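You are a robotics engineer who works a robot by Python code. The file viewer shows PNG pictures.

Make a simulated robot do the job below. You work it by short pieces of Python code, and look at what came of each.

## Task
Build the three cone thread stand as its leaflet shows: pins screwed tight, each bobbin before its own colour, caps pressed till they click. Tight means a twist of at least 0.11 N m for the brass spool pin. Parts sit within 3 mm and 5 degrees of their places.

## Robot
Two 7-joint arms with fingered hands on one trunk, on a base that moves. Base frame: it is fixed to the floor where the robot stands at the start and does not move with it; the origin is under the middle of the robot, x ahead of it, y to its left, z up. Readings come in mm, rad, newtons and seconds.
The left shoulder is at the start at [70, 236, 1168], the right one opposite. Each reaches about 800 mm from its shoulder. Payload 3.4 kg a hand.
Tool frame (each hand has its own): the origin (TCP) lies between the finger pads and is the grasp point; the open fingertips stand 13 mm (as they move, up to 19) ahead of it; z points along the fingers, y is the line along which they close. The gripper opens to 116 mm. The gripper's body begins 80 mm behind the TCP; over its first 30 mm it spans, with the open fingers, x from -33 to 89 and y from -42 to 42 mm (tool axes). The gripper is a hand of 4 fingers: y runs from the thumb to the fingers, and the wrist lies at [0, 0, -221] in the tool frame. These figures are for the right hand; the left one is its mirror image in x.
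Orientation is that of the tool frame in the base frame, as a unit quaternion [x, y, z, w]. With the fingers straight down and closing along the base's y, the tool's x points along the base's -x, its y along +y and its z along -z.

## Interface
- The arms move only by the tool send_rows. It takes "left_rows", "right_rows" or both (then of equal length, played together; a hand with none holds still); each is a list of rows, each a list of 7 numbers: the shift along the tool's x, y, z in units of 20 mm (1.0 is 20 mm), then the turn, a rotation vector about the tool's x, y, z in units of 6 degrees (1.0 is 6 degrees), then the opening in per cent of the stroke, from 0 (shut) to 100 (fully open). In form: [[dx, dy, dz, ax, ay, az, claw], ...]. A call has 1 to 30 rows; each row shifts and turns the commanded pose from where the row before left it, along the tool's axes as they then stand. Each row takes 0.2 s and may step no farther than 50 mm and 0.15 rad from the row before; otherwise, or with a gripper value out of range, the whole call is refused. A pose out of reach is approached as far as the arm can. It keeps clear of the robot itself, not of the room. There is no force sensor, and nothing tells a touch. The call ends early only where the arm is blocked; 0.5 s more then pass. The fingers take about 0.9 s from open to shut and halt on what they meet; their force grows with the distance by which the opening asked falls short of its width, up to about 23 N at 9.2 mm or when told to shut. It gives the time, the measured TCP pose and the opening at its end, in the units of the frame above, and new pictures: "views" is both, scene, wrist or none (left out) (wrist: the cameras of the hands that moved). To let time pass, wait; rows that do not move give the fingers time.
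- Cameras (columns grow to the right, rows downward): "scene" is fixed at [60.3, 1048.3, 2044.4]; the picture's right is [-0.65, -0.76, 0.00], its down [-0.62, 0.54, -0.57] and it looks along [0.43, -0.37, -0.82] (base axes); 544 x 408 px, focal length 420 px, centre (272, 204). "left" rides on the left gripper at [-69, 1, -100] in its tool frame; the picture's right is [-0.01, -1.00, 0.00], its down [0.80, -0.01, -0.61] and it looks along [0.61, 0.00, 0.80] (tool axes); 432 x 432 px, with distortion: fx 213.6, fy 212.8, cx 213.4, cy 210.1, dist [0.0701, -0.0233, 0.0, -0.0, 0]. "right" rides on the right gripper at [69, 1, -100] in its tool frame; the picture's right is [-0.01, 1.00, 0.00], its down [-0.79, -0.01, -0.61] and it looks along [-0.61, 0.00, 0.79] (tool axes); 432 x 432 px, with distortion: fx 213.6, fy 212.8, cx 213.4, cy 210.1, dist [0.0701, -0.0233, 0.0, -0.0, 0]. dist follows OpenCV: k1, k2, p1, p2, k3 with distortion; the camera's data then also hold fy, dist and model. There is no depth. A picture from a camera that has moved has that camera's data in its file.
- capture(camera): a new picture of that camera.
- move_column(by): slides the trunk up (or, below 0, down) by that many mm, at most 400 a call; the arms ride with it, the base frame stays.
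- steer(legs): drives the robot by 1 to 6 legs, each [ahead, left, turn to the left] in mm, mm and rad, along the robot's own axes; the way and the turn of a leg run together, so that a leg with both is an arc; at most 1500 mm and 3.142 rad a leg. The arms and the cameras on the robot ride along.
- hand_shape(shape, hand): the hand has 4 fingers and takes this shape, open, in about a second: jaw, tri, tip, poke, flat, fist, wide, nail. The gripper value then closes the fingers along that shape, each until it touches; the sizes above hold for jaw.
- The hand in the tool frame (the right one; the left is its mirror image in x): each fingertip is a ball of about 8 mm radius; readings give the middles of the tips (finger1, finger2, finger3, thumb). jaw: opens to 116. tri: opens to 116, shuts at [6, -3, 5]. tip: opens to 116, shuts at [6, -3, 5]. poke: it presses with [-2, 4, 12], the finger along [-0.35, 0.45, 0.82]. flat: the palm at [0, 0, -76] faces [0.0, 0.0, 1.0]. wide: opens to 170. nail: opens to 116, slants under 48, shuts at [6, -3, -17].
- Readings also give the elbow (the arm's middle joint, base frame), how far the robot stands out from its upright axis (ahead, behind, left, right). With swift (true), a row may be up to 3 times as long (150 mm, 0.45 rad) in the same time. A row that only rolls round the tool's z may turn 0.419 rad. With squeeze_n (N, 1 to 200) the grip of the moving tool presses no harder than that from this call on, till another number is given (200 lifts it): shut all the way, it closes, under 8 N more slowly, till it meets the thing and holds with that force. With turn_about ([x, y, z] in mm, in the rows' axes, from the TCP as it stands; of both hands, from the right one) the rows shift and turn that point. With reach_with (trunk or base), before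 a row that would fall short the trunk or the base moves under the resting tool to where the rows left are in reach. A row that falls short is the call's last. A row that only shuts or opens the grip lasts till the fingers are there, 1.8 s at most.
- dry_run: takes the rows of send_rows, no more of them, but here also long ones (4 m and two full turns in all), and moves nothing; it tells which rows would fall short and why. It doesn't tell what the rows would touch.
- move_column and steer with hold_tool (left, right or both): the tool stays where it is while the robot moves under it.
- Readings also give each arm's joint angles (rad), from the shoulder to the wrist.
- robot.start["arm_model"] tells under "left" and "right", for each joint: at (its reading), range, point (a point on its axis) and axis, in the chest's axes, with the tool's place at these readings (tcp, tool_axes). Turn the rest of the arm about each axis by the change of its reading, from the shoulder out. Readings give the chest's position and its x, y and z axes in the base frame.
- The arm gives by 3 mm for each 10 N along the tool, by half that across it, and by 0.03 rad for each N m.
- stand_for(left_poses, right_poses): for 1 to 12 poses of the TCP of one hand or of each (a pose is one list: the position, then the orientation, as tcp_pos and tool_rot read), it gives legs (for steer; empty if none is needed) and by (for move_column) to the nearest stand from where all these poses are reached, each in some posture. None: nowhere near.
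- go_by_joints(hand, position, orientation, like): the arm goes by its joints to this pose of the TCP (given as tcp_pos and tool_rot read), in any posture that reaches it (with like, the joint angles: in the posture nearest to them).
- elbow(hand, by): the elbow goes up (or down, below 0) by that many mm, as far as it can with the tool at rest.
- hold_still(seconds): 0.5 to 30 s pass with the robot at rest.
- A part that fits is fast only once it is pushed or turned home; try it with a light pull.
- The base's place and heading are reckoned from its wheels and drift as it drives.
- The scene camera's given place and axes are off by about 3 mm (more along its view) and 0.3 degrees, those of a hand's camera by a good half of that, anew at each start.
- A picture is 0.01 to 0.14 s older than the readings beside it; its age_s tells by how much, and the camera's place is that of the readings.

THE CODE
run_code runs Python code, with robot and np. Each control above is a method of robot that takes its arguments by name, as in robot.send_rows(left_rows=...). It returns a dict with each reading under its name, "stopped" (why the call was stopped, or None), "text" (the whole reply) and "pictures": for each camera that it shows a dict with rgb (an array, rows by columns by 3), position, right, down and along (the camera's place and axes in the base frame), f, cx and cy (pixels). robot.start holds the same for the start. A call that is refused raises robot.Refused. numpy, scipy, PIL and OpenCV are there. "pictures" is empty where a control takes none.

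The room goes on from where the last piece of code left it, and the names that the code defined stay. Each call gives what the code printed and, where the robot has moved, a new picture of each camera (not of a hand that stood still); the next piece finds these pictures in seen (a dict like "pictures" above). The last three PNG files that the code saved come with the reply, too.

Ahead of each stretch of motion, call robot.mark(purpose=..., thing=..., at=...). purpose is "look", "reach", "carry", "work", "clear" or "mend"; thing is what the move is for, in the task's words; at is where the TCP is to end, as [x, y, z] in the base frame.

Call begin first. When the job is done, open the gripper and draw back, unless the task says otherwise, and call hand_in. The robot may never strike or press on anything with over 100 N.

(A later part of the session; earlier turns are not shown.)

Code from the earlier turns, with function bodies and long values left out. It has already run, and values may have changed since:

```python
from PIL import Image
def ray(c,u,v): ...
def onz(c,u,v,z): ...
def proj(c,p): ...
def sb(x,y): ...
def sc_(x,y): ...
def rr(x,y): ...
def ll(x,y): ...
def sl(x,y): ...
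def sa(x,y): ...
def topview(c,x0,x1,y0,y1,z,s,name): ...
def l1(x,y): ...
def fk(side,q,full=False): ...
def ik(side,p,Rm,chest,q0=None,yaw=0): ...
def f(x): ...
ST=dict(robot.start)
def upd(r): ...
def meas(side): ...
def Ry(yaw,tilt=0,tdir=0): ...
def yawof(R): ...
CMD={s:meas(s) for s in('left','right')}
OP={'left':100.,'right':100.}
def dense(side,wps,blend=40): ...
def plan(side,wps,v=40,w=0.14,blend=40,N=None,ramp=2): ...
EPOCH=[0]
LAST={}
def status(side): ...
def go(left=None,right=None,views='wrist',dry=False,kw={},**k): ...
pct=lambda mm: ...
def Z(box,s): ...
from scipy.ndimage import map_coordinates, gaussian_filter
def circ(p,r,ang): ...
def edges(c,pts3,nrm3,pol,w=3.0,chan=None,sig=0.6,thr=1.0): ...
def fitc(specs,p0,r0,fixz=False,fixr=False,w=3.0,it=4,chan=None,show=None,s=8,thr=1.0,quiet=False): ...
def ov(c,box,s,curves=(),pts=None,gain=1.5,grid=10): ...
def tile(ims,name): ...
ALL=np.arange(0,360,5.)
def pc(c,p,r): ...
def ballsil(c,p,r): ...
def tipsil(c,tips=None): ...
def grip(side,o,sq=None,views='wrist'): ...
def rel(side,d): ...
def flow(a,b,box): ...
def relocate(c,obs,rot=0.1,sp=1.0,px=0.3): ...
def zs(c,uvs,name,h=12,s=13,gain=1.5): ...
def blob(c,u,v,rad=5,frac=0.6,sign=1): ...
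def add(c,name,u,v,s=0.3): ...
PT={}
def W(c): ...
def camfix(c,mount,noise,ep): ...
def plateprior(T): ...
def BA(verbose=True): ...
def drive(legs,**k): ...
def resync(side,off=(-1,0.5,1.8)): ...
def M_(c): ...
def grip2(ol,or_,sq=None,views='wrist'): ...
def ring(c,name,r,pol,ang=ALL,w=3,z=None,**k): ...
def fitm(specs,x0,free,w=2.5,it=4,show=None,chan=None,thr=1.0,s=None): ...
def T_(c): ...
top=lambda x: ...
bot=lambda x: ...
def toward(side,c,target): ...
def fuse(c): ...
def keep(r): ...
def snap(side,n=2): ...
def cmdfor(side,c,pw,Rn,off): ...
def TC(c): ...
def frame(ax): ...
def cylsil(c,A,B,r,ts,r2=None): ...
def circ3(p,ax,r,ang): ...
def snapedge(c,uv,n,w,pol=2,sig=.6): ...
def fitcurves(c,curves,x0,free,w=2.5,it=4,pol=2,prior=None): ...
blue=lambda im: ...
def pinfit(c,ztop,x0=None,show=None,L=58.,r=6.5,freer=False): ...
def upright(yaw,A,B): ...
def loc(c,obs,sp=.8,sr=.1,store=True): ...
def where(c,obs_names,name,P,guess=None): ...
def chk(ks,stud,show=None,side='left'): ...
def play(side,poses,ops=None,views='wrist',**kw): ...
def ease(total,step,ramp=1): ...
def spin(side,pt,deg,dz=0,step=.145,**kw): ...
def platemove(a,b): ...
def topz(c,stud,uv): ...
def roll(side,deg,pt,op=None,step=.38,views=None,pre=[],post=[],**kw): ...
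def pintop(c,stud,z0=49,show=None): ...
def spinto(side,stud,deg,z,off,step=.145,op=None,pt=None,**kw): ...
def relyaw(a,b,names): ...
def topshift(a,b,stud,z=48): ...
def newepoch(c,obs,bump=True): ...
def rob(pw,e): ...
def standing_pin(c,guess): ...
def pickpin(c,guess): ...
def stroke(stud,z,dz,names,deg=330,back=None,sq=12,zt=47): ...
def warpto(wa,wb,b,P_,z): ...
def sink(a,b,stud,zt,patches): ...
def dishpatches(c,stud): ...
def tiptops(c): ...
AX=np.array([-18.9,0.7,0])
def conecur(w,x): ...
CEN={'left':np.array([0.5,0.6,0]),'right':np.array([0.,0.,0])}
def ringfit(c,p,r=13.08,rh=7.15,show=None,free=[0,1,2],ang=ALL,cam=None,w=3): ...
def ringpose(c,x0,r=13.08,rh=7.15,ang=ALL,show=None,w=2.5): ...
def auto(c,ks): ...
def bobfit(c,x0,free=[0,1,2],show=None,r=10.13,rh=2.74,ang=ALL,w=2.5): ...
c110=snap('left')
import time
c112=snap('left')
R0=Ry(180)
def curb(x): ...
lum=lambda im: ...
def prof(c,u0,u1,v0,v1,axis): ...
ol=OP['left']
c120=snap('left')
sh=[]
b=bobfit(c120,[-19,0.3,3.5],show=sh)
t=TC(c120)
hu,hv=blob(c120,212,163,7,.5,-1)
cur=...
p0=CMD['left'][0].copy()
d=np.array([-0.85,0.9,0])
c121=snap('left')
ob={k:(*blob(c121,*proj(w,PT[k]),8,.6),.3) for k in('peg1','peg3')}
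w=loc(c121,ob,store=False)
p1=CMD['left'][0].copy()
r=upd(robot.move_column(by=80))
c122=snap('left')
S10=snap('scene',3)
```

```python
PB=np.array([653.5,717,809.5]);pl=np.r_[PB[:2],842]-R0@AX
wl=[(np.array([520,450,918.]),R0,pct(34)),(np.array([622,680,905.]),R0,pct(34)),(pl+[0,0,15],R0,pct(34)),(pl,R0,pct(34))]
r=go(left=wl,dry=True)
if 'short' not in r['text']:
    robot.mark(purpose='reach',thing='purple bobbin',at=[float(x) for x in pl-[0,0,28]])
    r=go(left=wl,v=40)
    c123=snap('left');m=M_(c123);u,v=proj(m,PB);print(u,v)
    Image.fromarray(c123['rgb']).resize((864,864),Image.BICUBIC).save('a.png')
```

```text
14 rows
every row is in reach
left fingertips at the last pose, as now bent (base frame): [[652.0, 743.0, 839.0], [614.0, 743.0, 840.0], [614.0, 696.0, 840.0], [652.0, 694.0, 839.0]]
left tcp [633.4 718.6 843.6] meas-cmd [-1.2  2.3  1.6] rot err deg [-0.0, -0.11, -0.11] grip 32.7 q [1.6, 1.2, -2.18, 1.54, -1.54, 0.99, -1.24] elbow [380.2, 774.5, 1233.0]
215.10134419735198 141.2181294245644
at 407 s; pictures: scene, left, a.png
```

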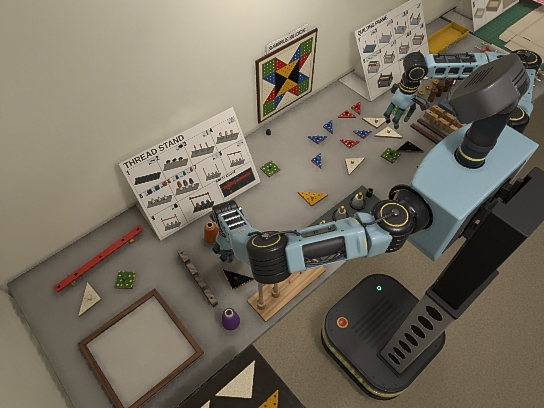

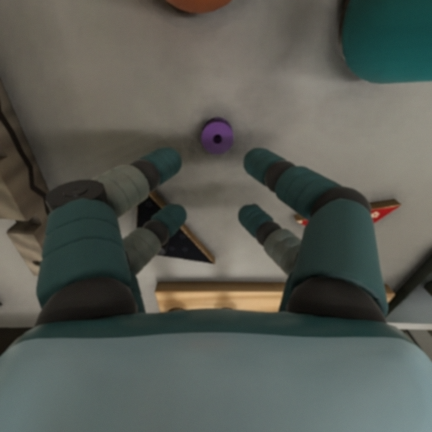

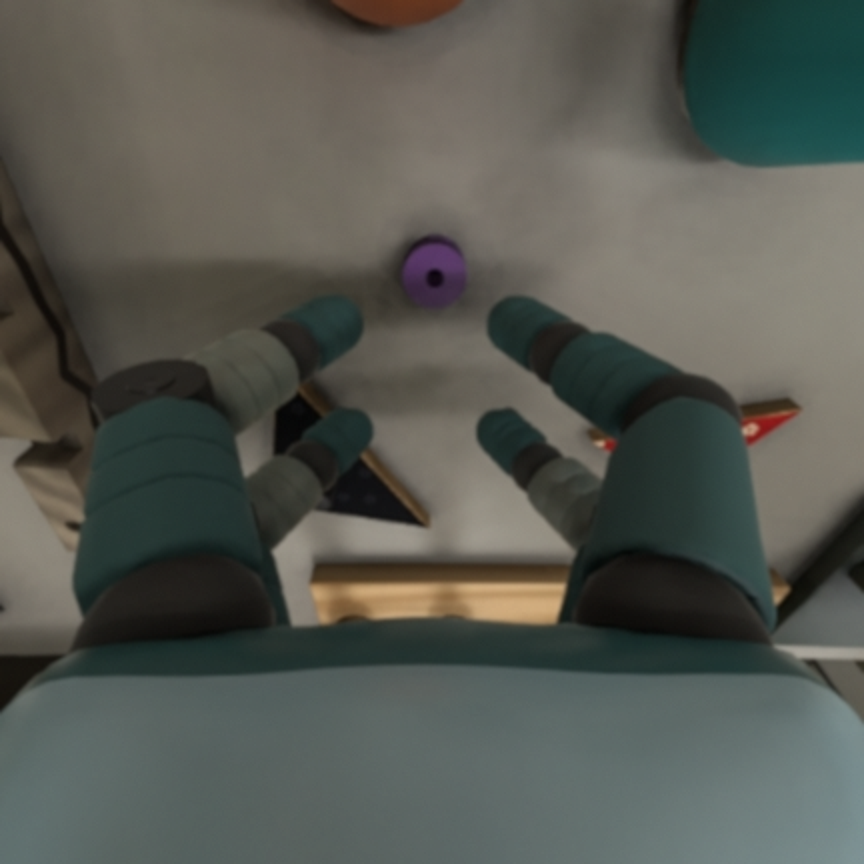

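```python
hu,hv=blob(c123,217.5,138.5,6,.5,-1);q=onz(m,hu,hv,809.6);print(q,m['R'].T@(q-m['tcp']))
b=bobfit(c123,m['R'].T@(q-m['tcp']))
d=q-R0@np.array([-18.9,0.2,0])-m['tcp'];d[2]=0
p0=CMD['left'][0].copy();dz=813.2-m['tcp'][2];print(d,dz)
r=go(left=[(p0+d+[0,0,dz+16],R0,pct(32)),(p0+d+[0,0,dz],R0,pct(27))],v=12,blend=5)
c124=snap('left');sh=[];b=bobfit(c124,[-19,0.3,4],show=sh);print(blob(c124,212.5,163,7,.5,-1),blob(c110,212.5,163,7,.5,-1));tile(sh,'a.png')
```

```text
[655.   715.83 809.6 ] [-21.48  -2.76  34.26]
bob tool [-21.56  -2.73  34.46] tilt deg [0. 0.] rms 0.25
[ 2.55 -2.99  0.  ] -30.6786244827955
left tcp [636.3 713.8 814.9] meas-cmd [-0.85  0.49  3.58] rot err deg [-0.0, -0.23, 0.0] grip 25.2 q [1.51, 1.13, -2.18, 1.46, -1.52, 0.91, -1.25] elbow [396.3, 764.2, 1222.0]
bob tool [-19.6    0.5    3.77] tilt deg [0. 0.] rms 0.22
(211.47488490774495, 162.54707931239375) (212.42845366772542, 163.2793723685144)
at 409 s; pictures: scene, left, a.png
```

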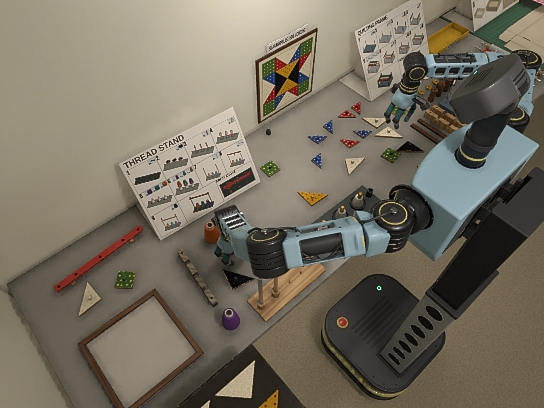

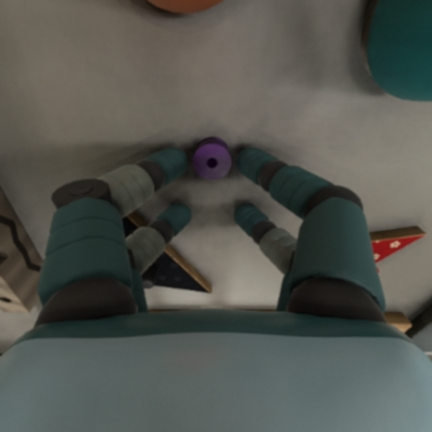

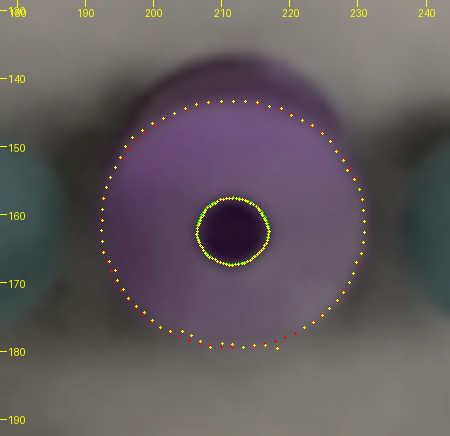

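```python
r=grip('left',pct(12),sq=7,views=None);time.sleep(.6);ol=OP['left']
pl=rel('left',(-2,-1,30))
robot.mark(purpose='carry',thing='purple bobbin',at=[424,256.5,827])
r=go(left=[(pl,R0,ol)],v=10)
c125=snap('left');sh=[];b=bobfit(c125,[-19,0.3,4],show=sh);print(blob(c125,212.5,163,7,.5,-1),c125['tips']);tile(sh,'a.png')
```

```text
left tcp [636.5 714.3 814.4] meas-cmd [-0.65  0.99  3.08] rot err deg [0.11, -0.23, 0.0] grip 14.9 q [1.51, 1.13, -2.18, 1.46, -1.52, 0.91, -1.25] elbow [398.6, 762.8, 1221.8]
left tcp [635.9 714.8 843.2] meas-cmd [0.75 2.49 1.88] rot err deg [-0.0, -0.11, -0.11] grip 12.9 q [1.58, 1.2, -2.16, 1.54, -1.55, 0.99, -1.23] elbow [383.1, 769.1, 1230.2]
bob tool [-18.86   1.2    4.65] tilt deg [0. 0.] rms 0.31
(209.80414488951672, 163.5195076177984) [[-19.6  16.7   5. ]
 [ 18.3   9.3   2.6]
 [ 19.1  -9.6   3.7]
 [-18.7 -15.    5.2]]
at 412 s; pictures: scene, left, a.png
```

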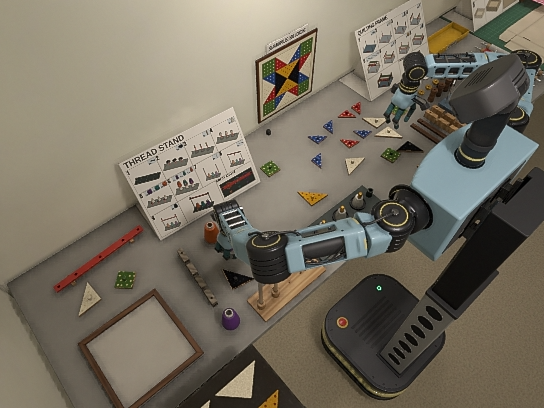

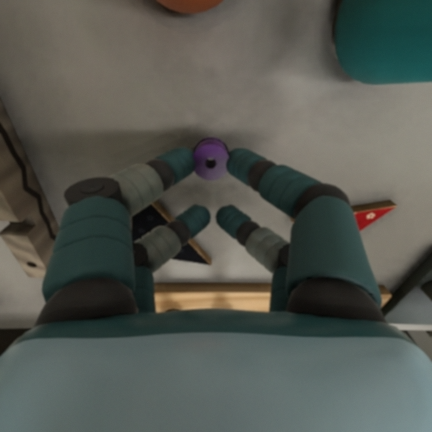

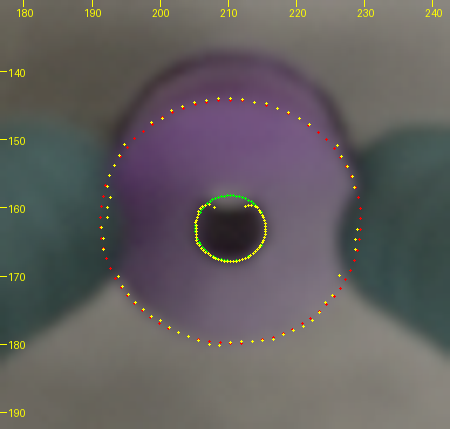

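```python
resync('left',(0.3,0,0.7))
offP=np.array([-19.0,1.0,16.0]);tg3=rob(PT['peg3'],EPOCH[0])+[-1,0.8,7]-R0@offP
wl=[(np.array([625,680,900.]),R0,ol),(np.array([560,440,916.]),R0,ol),(np.array([480,300,912.]),R0,ol),(np.array([434,262,895.]),R0,ol),(tg3+[0,0,14],R0,ol),(tg3,R0,ol)]
r=go(left=wl,dry=True)
if 'short' not in r['text']:
    robot.mark(purpose='carry',thing='purple bobbin',at=[float(x) for x in tg3])
    r=go(left=wl,v=40)
    c126=snap('left');w=W(c126);print({k:proj(w,PT[k]) for k in('peg1','peg2','peg3','sockR')},c126['tips'])
    Image.fromarray(c126['rgb']).resize((864,864),Image.BICUBIC).save('a.png')
```

```text
17 rows
every row is in reach
left fingertips at the last pose, as now bent (base frame): [[442.0, 273.0, 845.0], [404.0, 264.0, 847.0], [404.0, 245.0, 847.0], [442.0, 241.0, 845.0]]
left tcp [422.  256.7 848.2] meas-cmd [-0.14  0.16 -1.75] rot err deg [0.11, -0.0, 0.34] grip 13.0 q [1.38, 0.08, -2.03, 2.01, -1.96, 1.24, 0.49] elbow [525.7, 520.9, 1181.4]
{'peg1': array([-101.11,  137.47]), 'peg2': array([ 59.04, 142.3 ]), 'peg3': array([212.9, 147.9]), 'sockR': array([389.57,  -9.79])} [[-19.6  16.7   5. ]
 [ 18.3   9.3   2.6]
 [ 19.1  -9.6   3.7]
 [-19.3 -13.1   4.6]]
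at 416 s; pictures: scene, left, a.png
```

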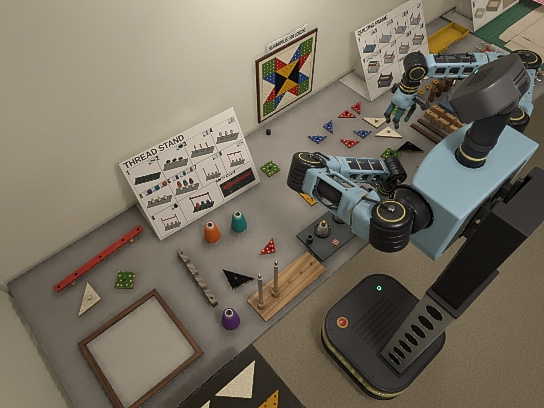

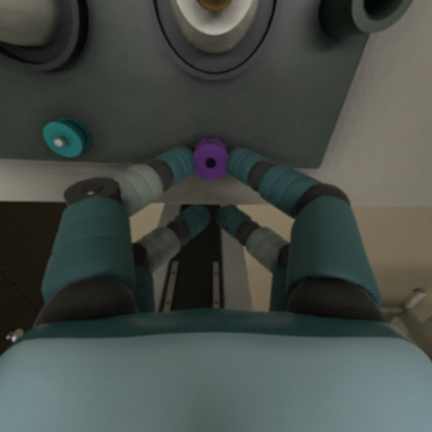

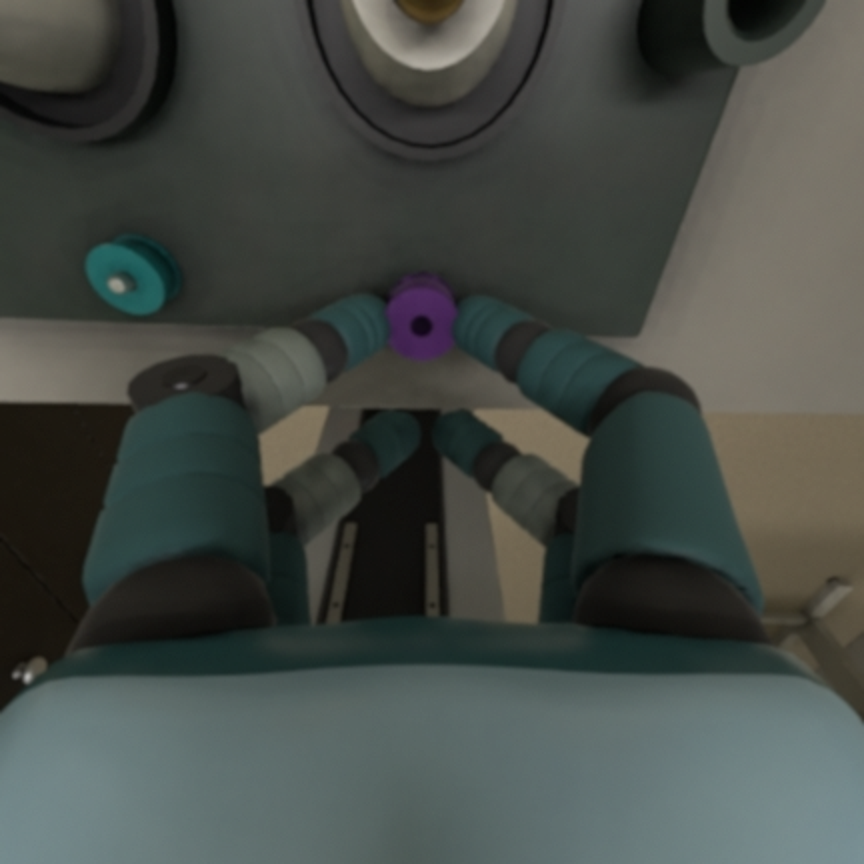

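```python
def vedge(c,us,v0,hw=6,sign=1):
    g=gaussian_filter(lum(c['rgb'].astype(float)),.7);out=[]
    for u in us:
        vv=v0(u)+np.arange(-hw,hw,.05);I=map_coordinates(g,[vv,np.full_like(vv,u)],order=3);out.append((u,vv[(sign*np.gradient(I)).argmax()]))
    return out
def edge_x(c,w,us):
    f=lambda u:np.interp(u,*proj(w,np.array([[416,y,810] for y in np.arange(520,170,-5.)])).T)
    return np.array([onz(w,u,v,810) for u,v in vedge(c,us,f,8)])
for c in(c120,c121):
    e=edge_x(c,W(c),[10,30,50,90,340,360,380,400]);print(np.round(e[:,:2],2).tolist())
w=W(c126)
x=fitc([(w,np.arange(130,260,5),1)],PT['sockR'],6.8,fixz=True,fixr=True,w=4.5,show='b.png')
ob={'peg2':(*blob(c126,60,142,8,.6),.3),'sockR':(*proj(w,x[:3]),.8)};w=loc(c126,ob,store=False)
e=edge_x(c126,w,[10,30,50,70,90,110,300,310]);print(np.round(e[:,:2],2).tolist())
t=TC(c126);hu,hv=blob(c126,210.5,163,7,.5,-1);print(hu,hv)
for zt in(2.5,3.5,4.5):
    o_,d_=ray(t,hu,hv);q=o_+d_*(zt-o_[2])/d_[2];print(q,w['tcp']+w['R']@q)
print(w['tcp'],PT['peg3']);P=PT['peg3']
prof(c126,208,214,130,186,'v')
cur=[proj(w,circ([P[0],P[1],810],2.4,ALL))];ov(c126,(185,125,240,190),12,cur,gain=2,grid=5).save('a.png')
```

```text
[[422.23, 486.28], [421.83, 473.01], [421.7, 459.49], [421.72, 431.92], [422.47, 252.03], [422.44, 238.19], [422.41, 224.49], [422.38, 210.9]]
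[[421.62, 477.59], [421.65, 465.05], [421.86, 452.35], [409.98, 430.8], [422.19, 259.52], [422.16, 246.64], [422.13, 233.89], [422.1, 221.24]]
circle [504.06, 197.32, 841.2, 6.8] rms px 0.42 n 26
loc [ 0.63 -1.13  0.63 -0.01  0.    0.16] res {'peg2': [0.1, 0.2], 'sockR': [-0.1, -1.1]}
[[420.87, 395.28], [420.32, 382.44], [420.92, 368.95], [419.94, 355.99], [420.2, 342.35], [420.77, 328.46], [422.38, 193.37], [422.37, 186.37]]
210.30435962308485 162.6046515913054
[-20.11   1.2    2.5 ] [443.41 257.17 847.33]
[-19.65   1.21   3.5 ] [442.95 257.17 846.33]
[-19.18   1.22   4.5 ] [442.49 257.18 845.33]
[423.32 255.73 849.84] [442.99 256.91 826.95]
130:49 131:48 132:47 133:46 134:44 135:39 136:35 137:34 138:38 139:43 140:44 141:42 142:42 143:46 144:53 145:57 146:59 147:59 148:58 149:58 150:58 151:57 152:57 153:56 154:56 155:55 156:53 157:44 158:29 159:16 160:13 161:13 162:13 163:14 164:14 165:13 166:15 167:26 168:41 169:51 170:53 171:53 172:53 173:52 174:53 175:53 176:53 177:54 178:55 179:56 180:60 181:61 182:62 183:63 184:63 185:65
at 416 s; pictures: b.png, a.png
```

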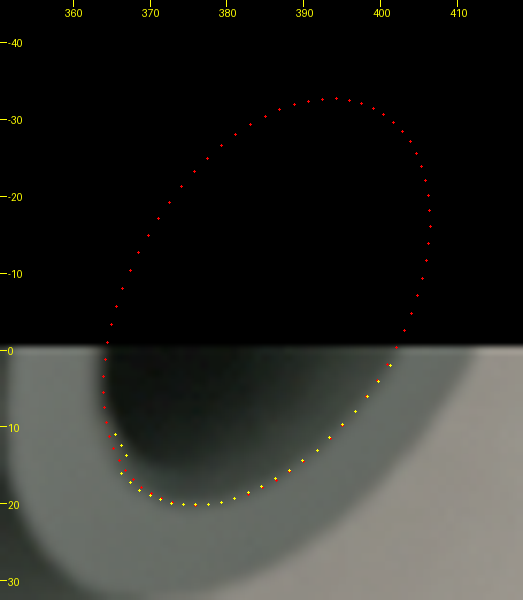

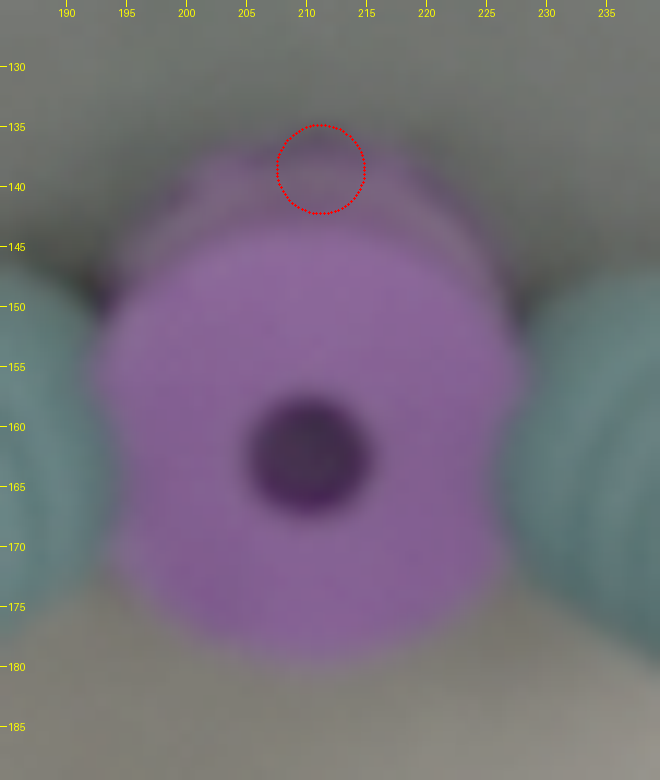

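```python
p0=CMD['left'][0].copy();d=np.array([0.3,-0.3,0])
robot.mark(purpose='carry',thing='purple bobbin',at=[float(x) for x in p0+d+[0,0,-23]])
r=go(left=[(p0+d+[0,0,-3],R0,ol),(p0+d+[0,0,-11.5],R0,ol)],v=4,blend=1)
c127=snap('left');print(blob(c127,210.5,163,7,.5,-1),c127['tips'])
prof(c127,208,214,130,186,'v')
ov(c127,(185,125,240,190),10,gain=2,grid=5).save('a.png')
```

```text
left tcp [423.2 255.  838.1] meas-cmd [ 0.76 -1.24 -0.35] rot err deg [0.11, -0.0, 0.34] grip 13.0 q [1.36, 0.07, -2.05, 1.98, -1.98, 1.23, 0.48] elbow [524.9, 517.3, 1169.6]
(210.06573596165316, 163.5148580129394) [[-19.6  16.7   5. ]
 [ 19.   10.9   3.2]
 [ 18.6 -11.3   3.5]
 [-19.2 -13.9   4.8]]
130:44 131:44 132:43 133:42 134:41 135:40 136:38 137:35 138:34 139:35 140:35 141:35 142:36 143:42 144:51 145:56 146:57 147:57 148:56 149:57 150:56 151:56 152:55 153:55 154:54 155:54 156:57 157:62 158:65 159:60 160:48 161:33 162:23 163:21 164:20 165:21 166:23 167:32 168:43 169:51 170:53 171:52 172:52 173:52 174:52 175:53 176:53 177:53 178:53 179:52 180:49 181:48 182:49 183:50 184:51 185:52
at 418 s; pictures: scene, left, a.png
```

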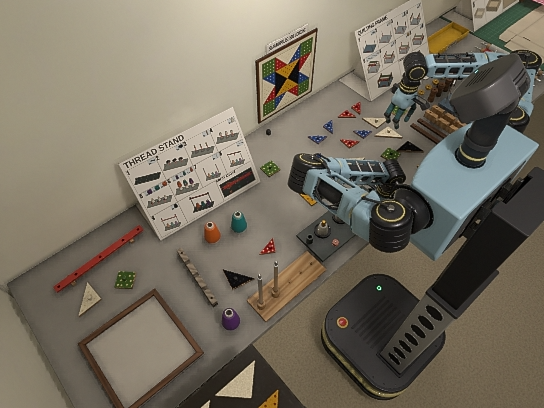

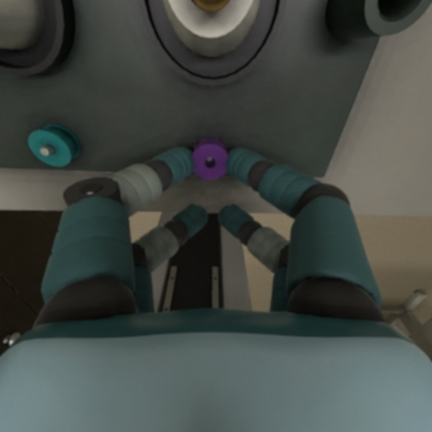

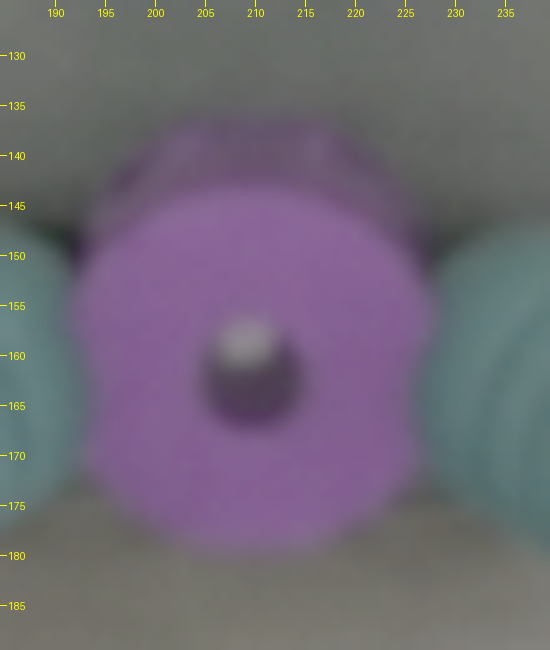

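```python
p1=CMD['left'][0].copy()
r=go(left=[(p1+[0,0,-11],R0,ol)],v=6,views=None)
robot.mark(purpose='clear',thing='purple bobbin',at=[float(x) for x in p1+[0,0,60]])
grip('left',pct(32),views=None)
TCN=np.array([716,631,878.]);RC=Ry(215)
p1=CMD['left'][0].copy()
r=go(left=[(p1+[0,0,66],R0,pct(36))],v=35)
c128=LAST['left'];Image.fromarray(c128['rgb']).resize((864,864),Image.BICUBIC).save('a.png')
wl=[(np.array([470,310,922.]),Ry(185),pct(42)),(np.array([660,560,930.]),Ry(208),pct(54)),(np.r_[TCN[:2],908],RC,pct(54))]
r=go(left=wl,dry=True)
if 'short' not in r['text']:
    robot.mark(purpose='reach',thing='teal cone',at=[716,631,848])
    r=go(left=wl,v=42)
    c129=snap('left');Image.fromarray(c129['rgb']).resize((864,864),Image.BICUBIC).save('b.png')
```

```text
left tcp [424.  254.5 828.1] meas-cmd [ 1.56 -1.74  0.65] rot err deg [0.23, -0.11, 0.34] grip 13.8 q [1.34, 0.06, -2.07, 1.96, -2.0, 1.21, 0.48] elbow [523.7, 517.7, 1171.7]
left tcp [424.2 254.4 827.6] meas-cmd [ 1.76 -1.84  0.15] rot err deg [0.11, -0.0, 0.34] grip 27.4 q [1.34, 0.06, -2.07, 1.96, -2.0, 1.21, 0.48] elbow [524.4, 517.1, 1171.1]
left tcp [423.2 255.9 894.2] meas-cmd [ 0.76 -0.34  0.75] rot err deg [0.11, -0.0, 0.34] grip 35.2 q [1.45, 0.1, -1.94, 2.1, -1.87, 1.31, 0.49] elbow [531.1, 526.9, 1203.8]
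15 rows
every row is in reach
left fingertips at the last pose, as now bent (base frame): [[715.0, 664.0, 903.0], [684.0, 642.0, 904.0], [714.0, 599.0, 903.0], [745.0, 621.0, 903.0]]
left tcp [713.7 631.2 908.5] meas-cmd [-2.3  0.2  0.5] rot err deg [-0.11, -0.03, 0.28] grip 53.3 q [1.54, 0.94, -1.91, 1.4, -1.52, 1.21, -0.5] elbow [441.8, 732.0, 1237.5]
at 426 s; pictures: scene, left, a.png, b.png
```

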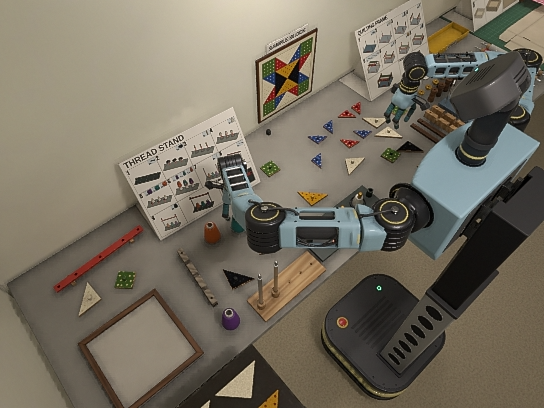

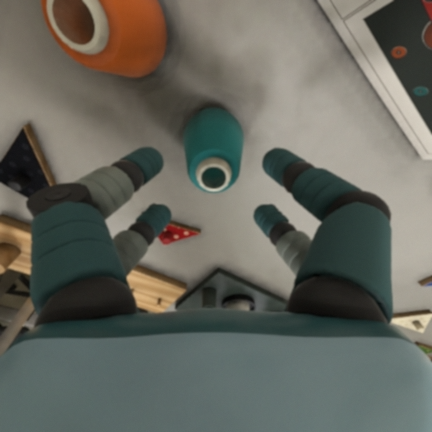

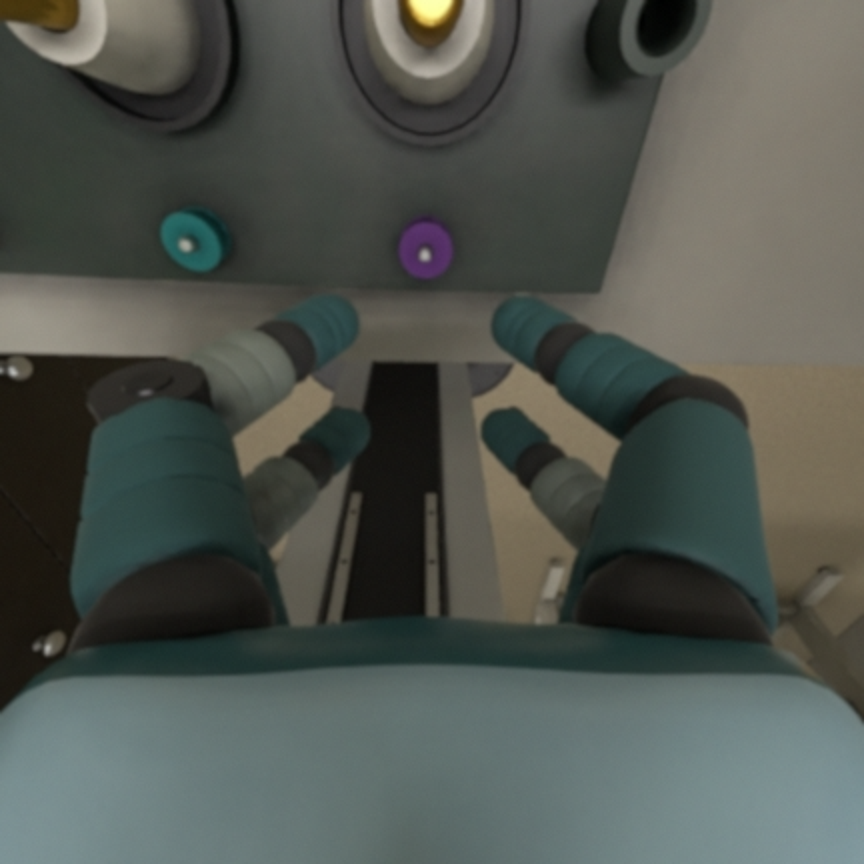

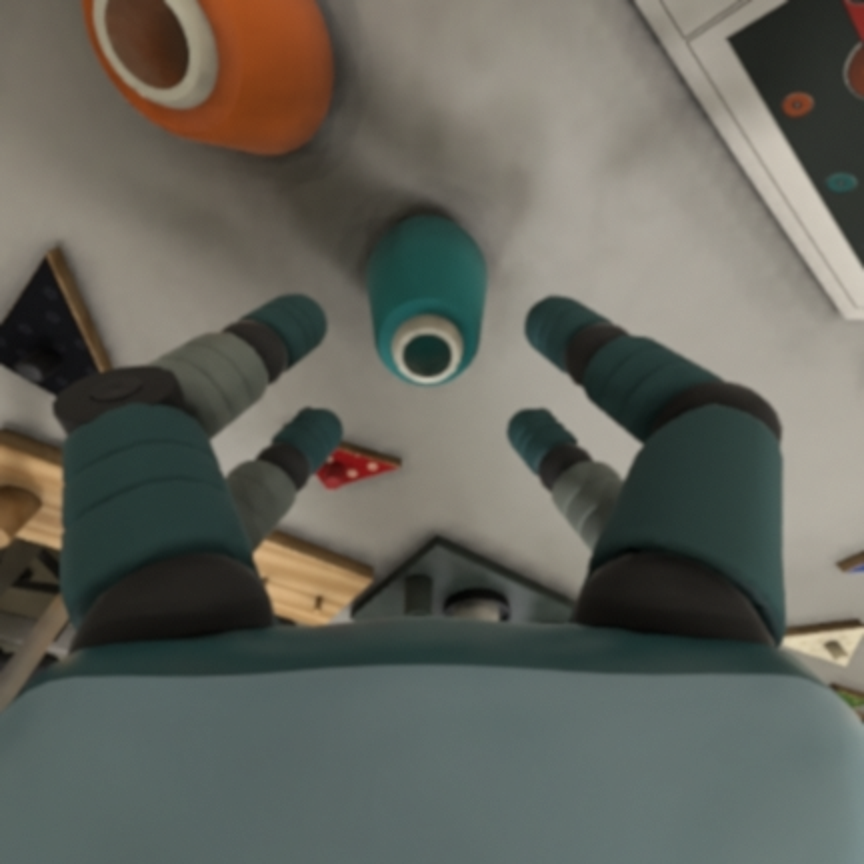

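```python
m=M_(c129)
for zt in (874,878,882):
    p=onz(m,213.5,177,zt);sh=[]
    x=fitm([(m,np.arange(-20,90,5),-1,lambda x:(x[:3],x[3])),(m,ALL,1,lambda x:(x[:3],x[4]))],np.r_[p,12,8],[0,1,3,4],w=3,show=sh)
    p=onz(m,76,20,zt)
    x2=fitm([(m,np.arange(160,330,5),-1,lambda x:(x[:3],x[3])),(m,np.arange(160,330,5),1,lambda x:(x[:3],x[4]))],np.r_[p,12,8],[0,1,3,4],w=4,show=sh)
tile(sh,'a.png')
# the cones in the scene picture
Sw=W(S10)
for nm,pp in (('teal',[715,631,878]),('or',[741,726,878]),('pu',[464,860,878])): 
    u,v=blob(S10,*proj(Sw,pp),5,.6,-1);print(nm,u,v,[np.round(onz(Sw,u,v,z),1).tolist() for z in(874,878,882)])
```

```text
fit [708.76, 627.73, 874.0, 11.25, 8.6] rms 0.1 n 94
fit [737.76, 728.02, 874.0, 11.41, 8.94] rms 0.37 n 62
fit [710.54, 629.02, 878.0, 10.92, 8.35] rms 0.1 n 94
fit [738.66, 726.26, 878.0, 13.63, 8.6] rms 0.36 n 39
fit [712.33, 630.33, 882.0, 14.23, 8.09] rms 0.26 n 91
fit [739.58, 724.59, 882.0, 13.22, 8.34] rms 0.35 n 39
teal 237.23207636228395 213.62057520119058 [[715.7, 634.1, 874.0], [713.5, 635.6, 878.0], [711.2, 637.0, 882.0]]
or 209.37652863718716 224.37705466737944 [[742.1, 729.3, 874.0], [739.8, 730.4, 878.0], [737.5, 731.5, 882.0]]
pu 228.4420674725744 312.22151769564925 [[465.1, 862.9, 874.0], [463.7, 863.5, 878.0], [462.3, 864.2, 882.0]]
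at 426 s; pictures: a.png
```

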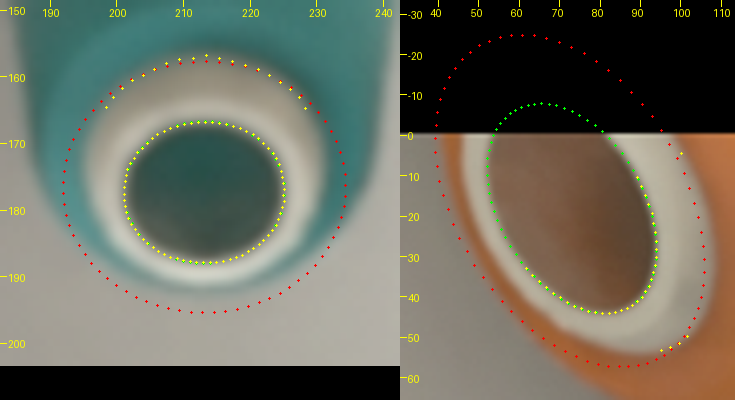

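```python
TCN=np.array([711.9,630.0,881.]);OCN=np.array([739.3,725.0,881.]);PCN=np.array([463.3,857.5,881.])
cur=[proj(m,circ([*TCN[:2],z],r_,ALL)) for z,r_ in((873,17),(845,23),(810,28),(799,26))]
ov(c129,(165,90,265,205),7,cur,gain=1.6).save('a.png')
d=TCN-RC@CEN['left']-m['tcp'];d[2]=0;p0=CMD['left'][0].copy();print(d)
r=go(left=[(p0+d+[0,0,-20],RC,pct(54)),(p0+d+[0,0,-57],RC,pct(52))],v=20,blend=10)
c130=snap('left');sh=[]
x=ringpose(c130,[0,0,-30],r=10.7,rh=8.15,show=sh);tile(sh,'b.png')
```

```text
[-1.02 -2.14  0.  ]
left tcp [714.9 630.4 852.5] meas-cmd [-0.08  1.54  1.5 ] rot err deg [-0.07, -0.14, 0.28] grip 52.4 q [1.42, 0.87, -1.92, 1.29, -1.54, 1.1, -0.52] elbow [451.9, 717.8, 1211.7]
ring [  5.33   0.74 -24.63] tilt deg [-0.67 -7.2 ] rms 0.45
at 428 s; pictures: scene, left, a.png, b.png
```

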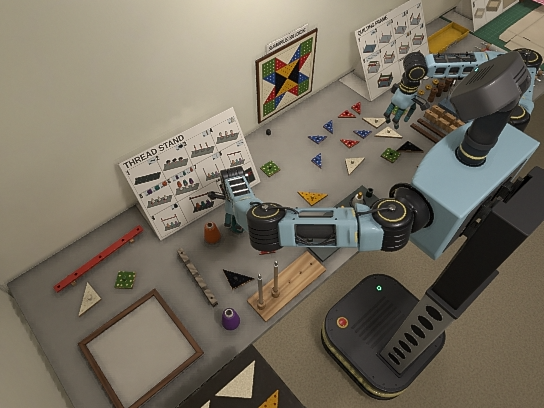

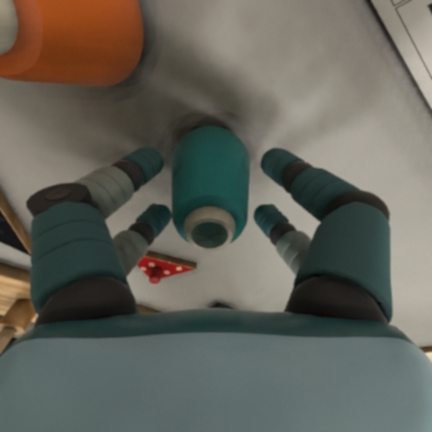

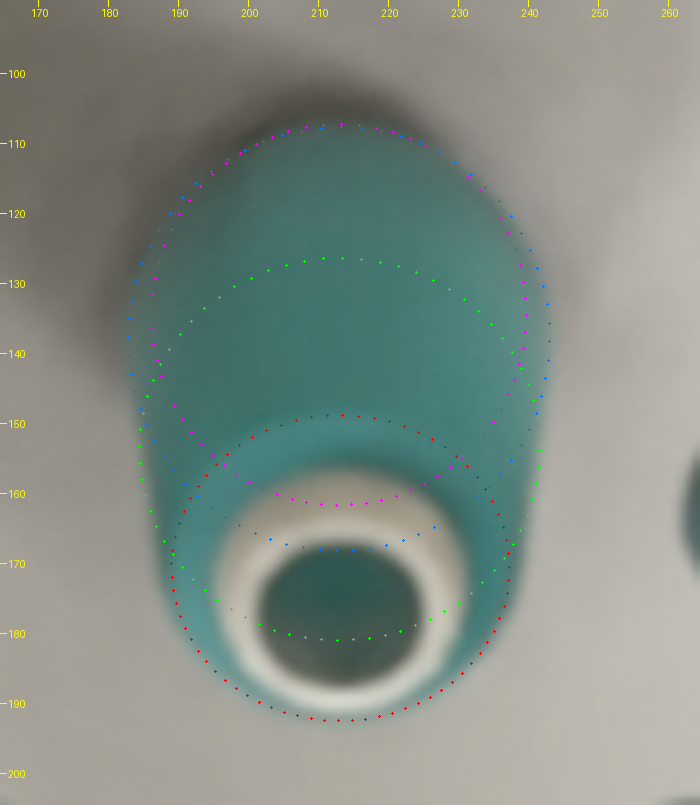

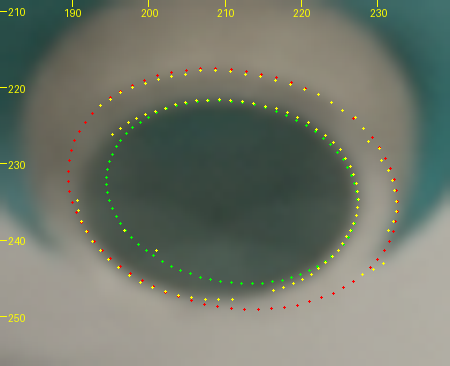

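```python
def conefit(c,u,v,zt,free=[0,1,2],show=None,w=3):
    t=TC(c);o_,d_=ray(t,u,v);q=o_+d_*(zt-o_[2])/d_[2]
    def cur(x): return [proj(t,circ3(x[:3],np.array([x[3],x[4],1.]),8.15,ALL))]
    x,rms,e=fitcurves(t,cur,np.r_[q,0,0],free,w=w,pol=lum);print('cone top tool',np.round(x[:3],2),np.round(np.degrees(x[3:]),1),'rms',round(rms,2))
    if show is not None:
        uv=np.vstack(cur(x));lo=uv.min(0).astype(int)-14;hi=uv.max(0).astype(int)+14;show.append(ov(c,(lo[0],lo[1],hi[0],hi[1]),450/max(hi-lo),cur(x),e))
    return x
sh=[];x=conefit(c130,209.5,235,-28.5,show=sh);x1=conefit(c130,209.5,235,-28.5,free=[0,1],show=sh);tile(sh,'a.png')
m=M_(c130);print(m['tcp'],m['tcp']+m['R']@x[:3],m['tcp']+m['R']@x1[:3])
```

```text
cone top tool [ -0.75   1.46 -31.68] [0. 0.] rms 0.11
cone top tool [  2.17   1.49 -28.5 ] [0. 0.] rms 0.68
[714.27 630.08 852.15] [714.01 631.74 883.83] [711.61 630.08 880.65]
at 428 s; pictures: a.png
```

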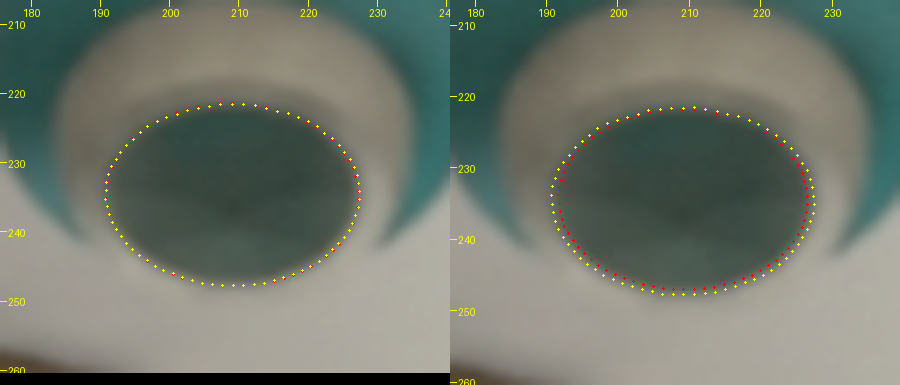

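```python
p0=CMD['left'][0]+RC@np.array([1.6,0.9,0])
r=go(left=[(p0,RC,pct(42))],v=10,views=None)
r=grip('left',pct(20),sq=14,views=None);time.sleep(.6);ol=OP['left']
robot.mark(purpose='carry',thing='teal cone',at=[507,344,870])
r=go(left=[(p0+[-2,-2,40],RC,ol)],v=14)
c131=snap('left');sh=[];x=conefit(c131,212,234,-29.5,free=[0,1],show=sh);x=conefit(c131,212,234,-29.5,show=sh);tile(sh,'a.png');print(c131['tips'])
```

```text
left tcp [710.5 629.8 852.5] meas-cmd [-2.66  1.12  1.5 ] rot err deg [-0.07, -0.14, 0.28] grip 42.0 q [1.42, 0.88, -1.92, 1.3, -1.54, 1.09, -0.52] elbow [452.1, 719.5, 1213.2]
left tcp [710.6 629.7 852.1] meas-cmd [-2.56  1.02  1.1 ] rot err deg [-0.07, -0.14, 0.28] grip 30.1 q [1.42, 0.88, -1.92, 1.3, -1.54, 1.09, -0.52] elbow [452.2, 720.4, 1213.3]
left tcp [709.8 627.  891.8] meas-cmd [-1.36  0.32  0.8 ] rot err deg [-0.07, -0.14, 0.28] grip 28.0 q [1.53, 0.93, -1.95, 1.4, -1.52, 1.16, -0.48] elbow [444.6, 724.7, 1230.3]
cone top tool [  0.3    0.43 -29.5 ] [0. 0.] rms 0.57
cone top tool [ -8.3    0.41 -38.37] [0. 0.] rms 0.64
[[-19.5  18.8   3.4]
 [ 19.8  16.8   3.2]
 [ 19.2 -18.3   2.9]
 [-19.1 -18.4   2.9]]
at 431 s; pictures: scene, left, a.png
```

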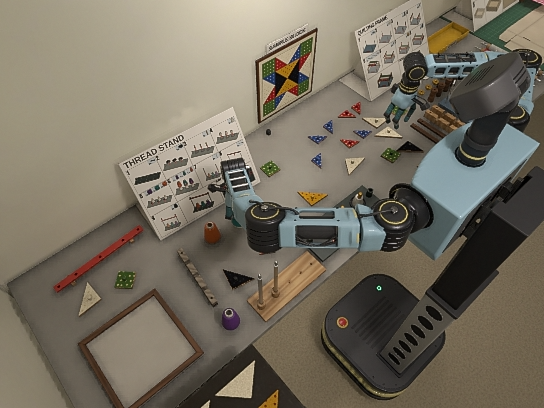

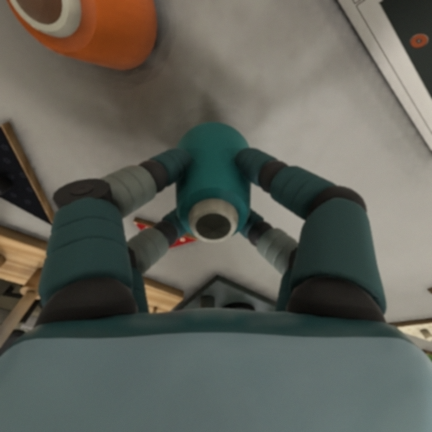

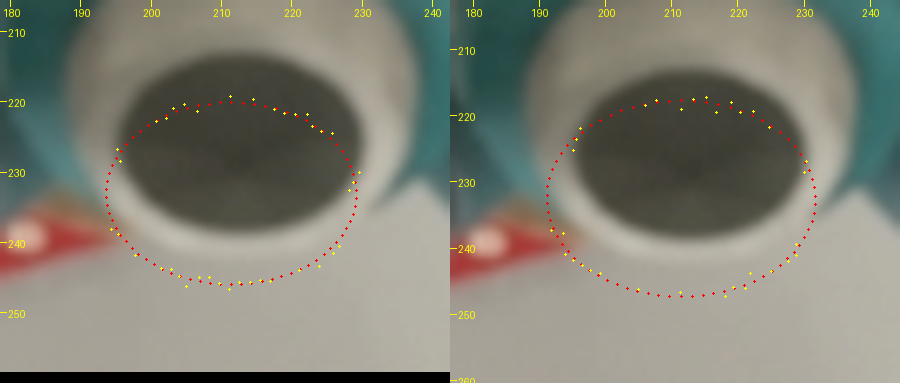

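```python
def conefit(c,u,v,zt,free=[0,1,2],show=None,w=3,rr=8.5):
    t=TC(c);o_,d_=ray(t,u,v);q=o_+d_*(zt-o_[2])/d_[2]
    def cur(x): return [proj(t,circ3(x[:3],np.array([x[3],x[4],1.]),rr,ALL))]
    x,rms,e=fitcurves(t,cur,np.r_[q,0,0],free,w=w,pol=lum);print('cone top tool',np.round(x[:3],2),np.round(np.degrees(x[3:]),1),'rms',round(rms,2))
    if show is not None:
        ax=np.array([x[3],x[4],1.]);cs=cur(x)+[proj(t,circ3(x[:3]+ax*h,ax,r_,ALL)) for h,r_ in((8,17),(71,28),(82,26))]
        uv=np.vstack(cs);lo=uv.min(0).astype(int)-14;hi=uv.max(0).astype(int)+14;show.append(ov(c,(lo[0],lo[1],hi[0],hi[1]),750/max(hi-lo),cs,e))
    return x
sh=[];x=conefit(c130,209.5,235,-28.5,show=sh);x=conefit(c131,213,226,-27,show=sh);conefit(c131,213,226,-27,free=[0,1,2,3]);tile(sh,'a.png')
```

```text
cone top tool [  2.14   1.51 -28.69] [0. 0.] rms 0.11
cone top tool [  1.62  -0.22 -23.16] [0. 0.] rms 0.08
cone top tool [  1.37  -0.22 -23.45] [-0.6  0. ] rms 0.07
at 431 s; pictures: a.png
```

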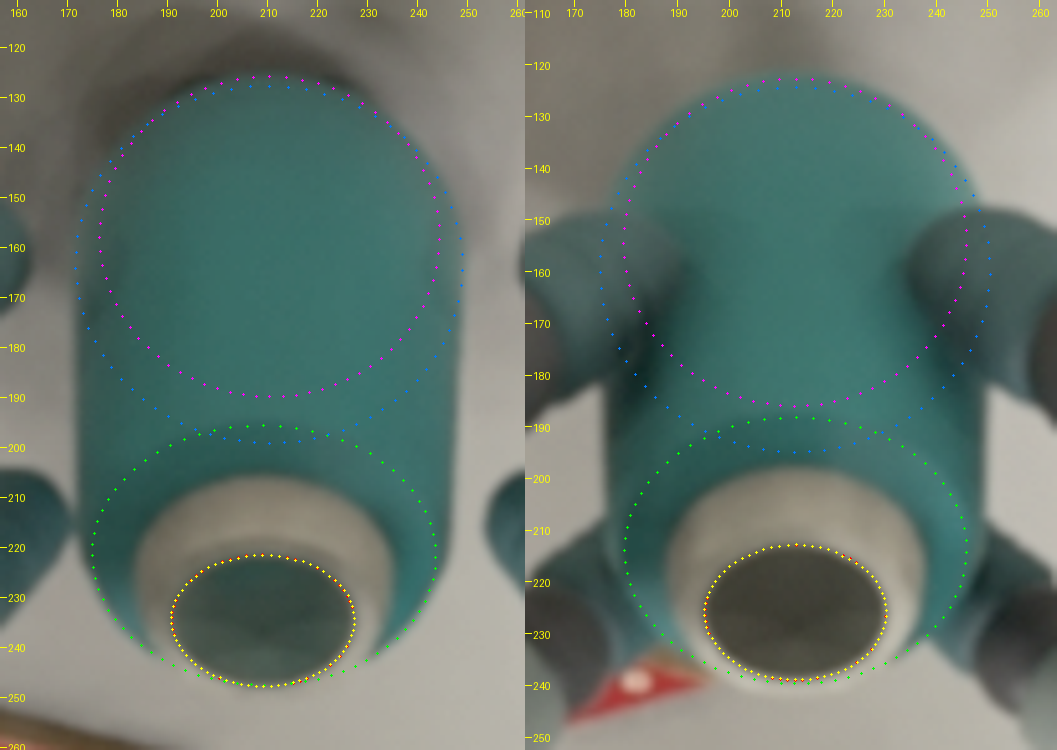

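```python
time.sleep(1.0)
c132=snap('left');x=conefit(c132,213,226,-24);r=robot.capture(camera='left');print(r['t'],r['left_grip_width'],r['left_fingertips'])
```

```text
cone top tool [  1.69  -0.22 -23.09] [0. 0.] rms 0.1
Traceback (most recent call last):
  File "code168", line 2, in <module>
    c132=snap('left');x=conefit(c132,213,226,-24);r=robot.capture(camera='left');print(r['t'],r['left_grip_width'],r['left_fingertips'])
                                                                                       ~^^^^^
KeyError: 't'
at 431 s; pictures: none, as the robot has not moved
```

```python
resync('left',(0,0,0.5))
offC=np.array([1.2,-0.1,0]);S2=rob(PT['stud2'],EPOCH[0]);tg=np.r_[S2[:2],943]-RC@offC
wl=[(np.array([690,595,940.]),RC,ol),(np.array([545,390,952.]),RC,ol),(tg,RC,ol)]
r=go(left=wl,dry=True)
if 'short' not in r['text']:
    r=go(left=wl,v=42,blend=30)
    c133=snap('left');sh=[];x=conefit(c133,213,224,-22,show=sh,w=5);tile(sh,'b.png');print(c133['tips'])
    w=W(c133);ov(c133,(0,0,432,330),2.5,[proj(w,np.array([PT[k] for k in('peg1','peg2','peg3','sockL','sockR','top1','top2','top3')]))],grid=50,gain=1.2).save('a.png')
```

```text
12 rows
every row is in reach
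left fingertips at the last pose, as now bent (base frame): [[512.0, 371.0, 940.0], [482.0, 347.0, 940.0], [502.0, 319.0, 940.0], [534.0, 340.0, 940.0]]
left tcp [508.4 343.8 943.1] meas-cmd [ 1.27 -0.62  0.1 ] rot err deg [0.0, 0.0, 0.28] grip 27.6 q [1.62, 0.52, -1.9, 2.19, -1.72, 1.3, 0.73] elbow [511.0, 639.3, 1251.6]
cone top tool [  1.22  -0.47 -23.14] [0. 0.] rms 0.07
[[-19.5  18.8   3.4]
 [ 18.7  18.5   2.5]
 [ 19.2 -18.3   2.9]
 [-18.5 -19.6   3.6]]
at 435 s; pictures: scene, left, b.png, a.png
```

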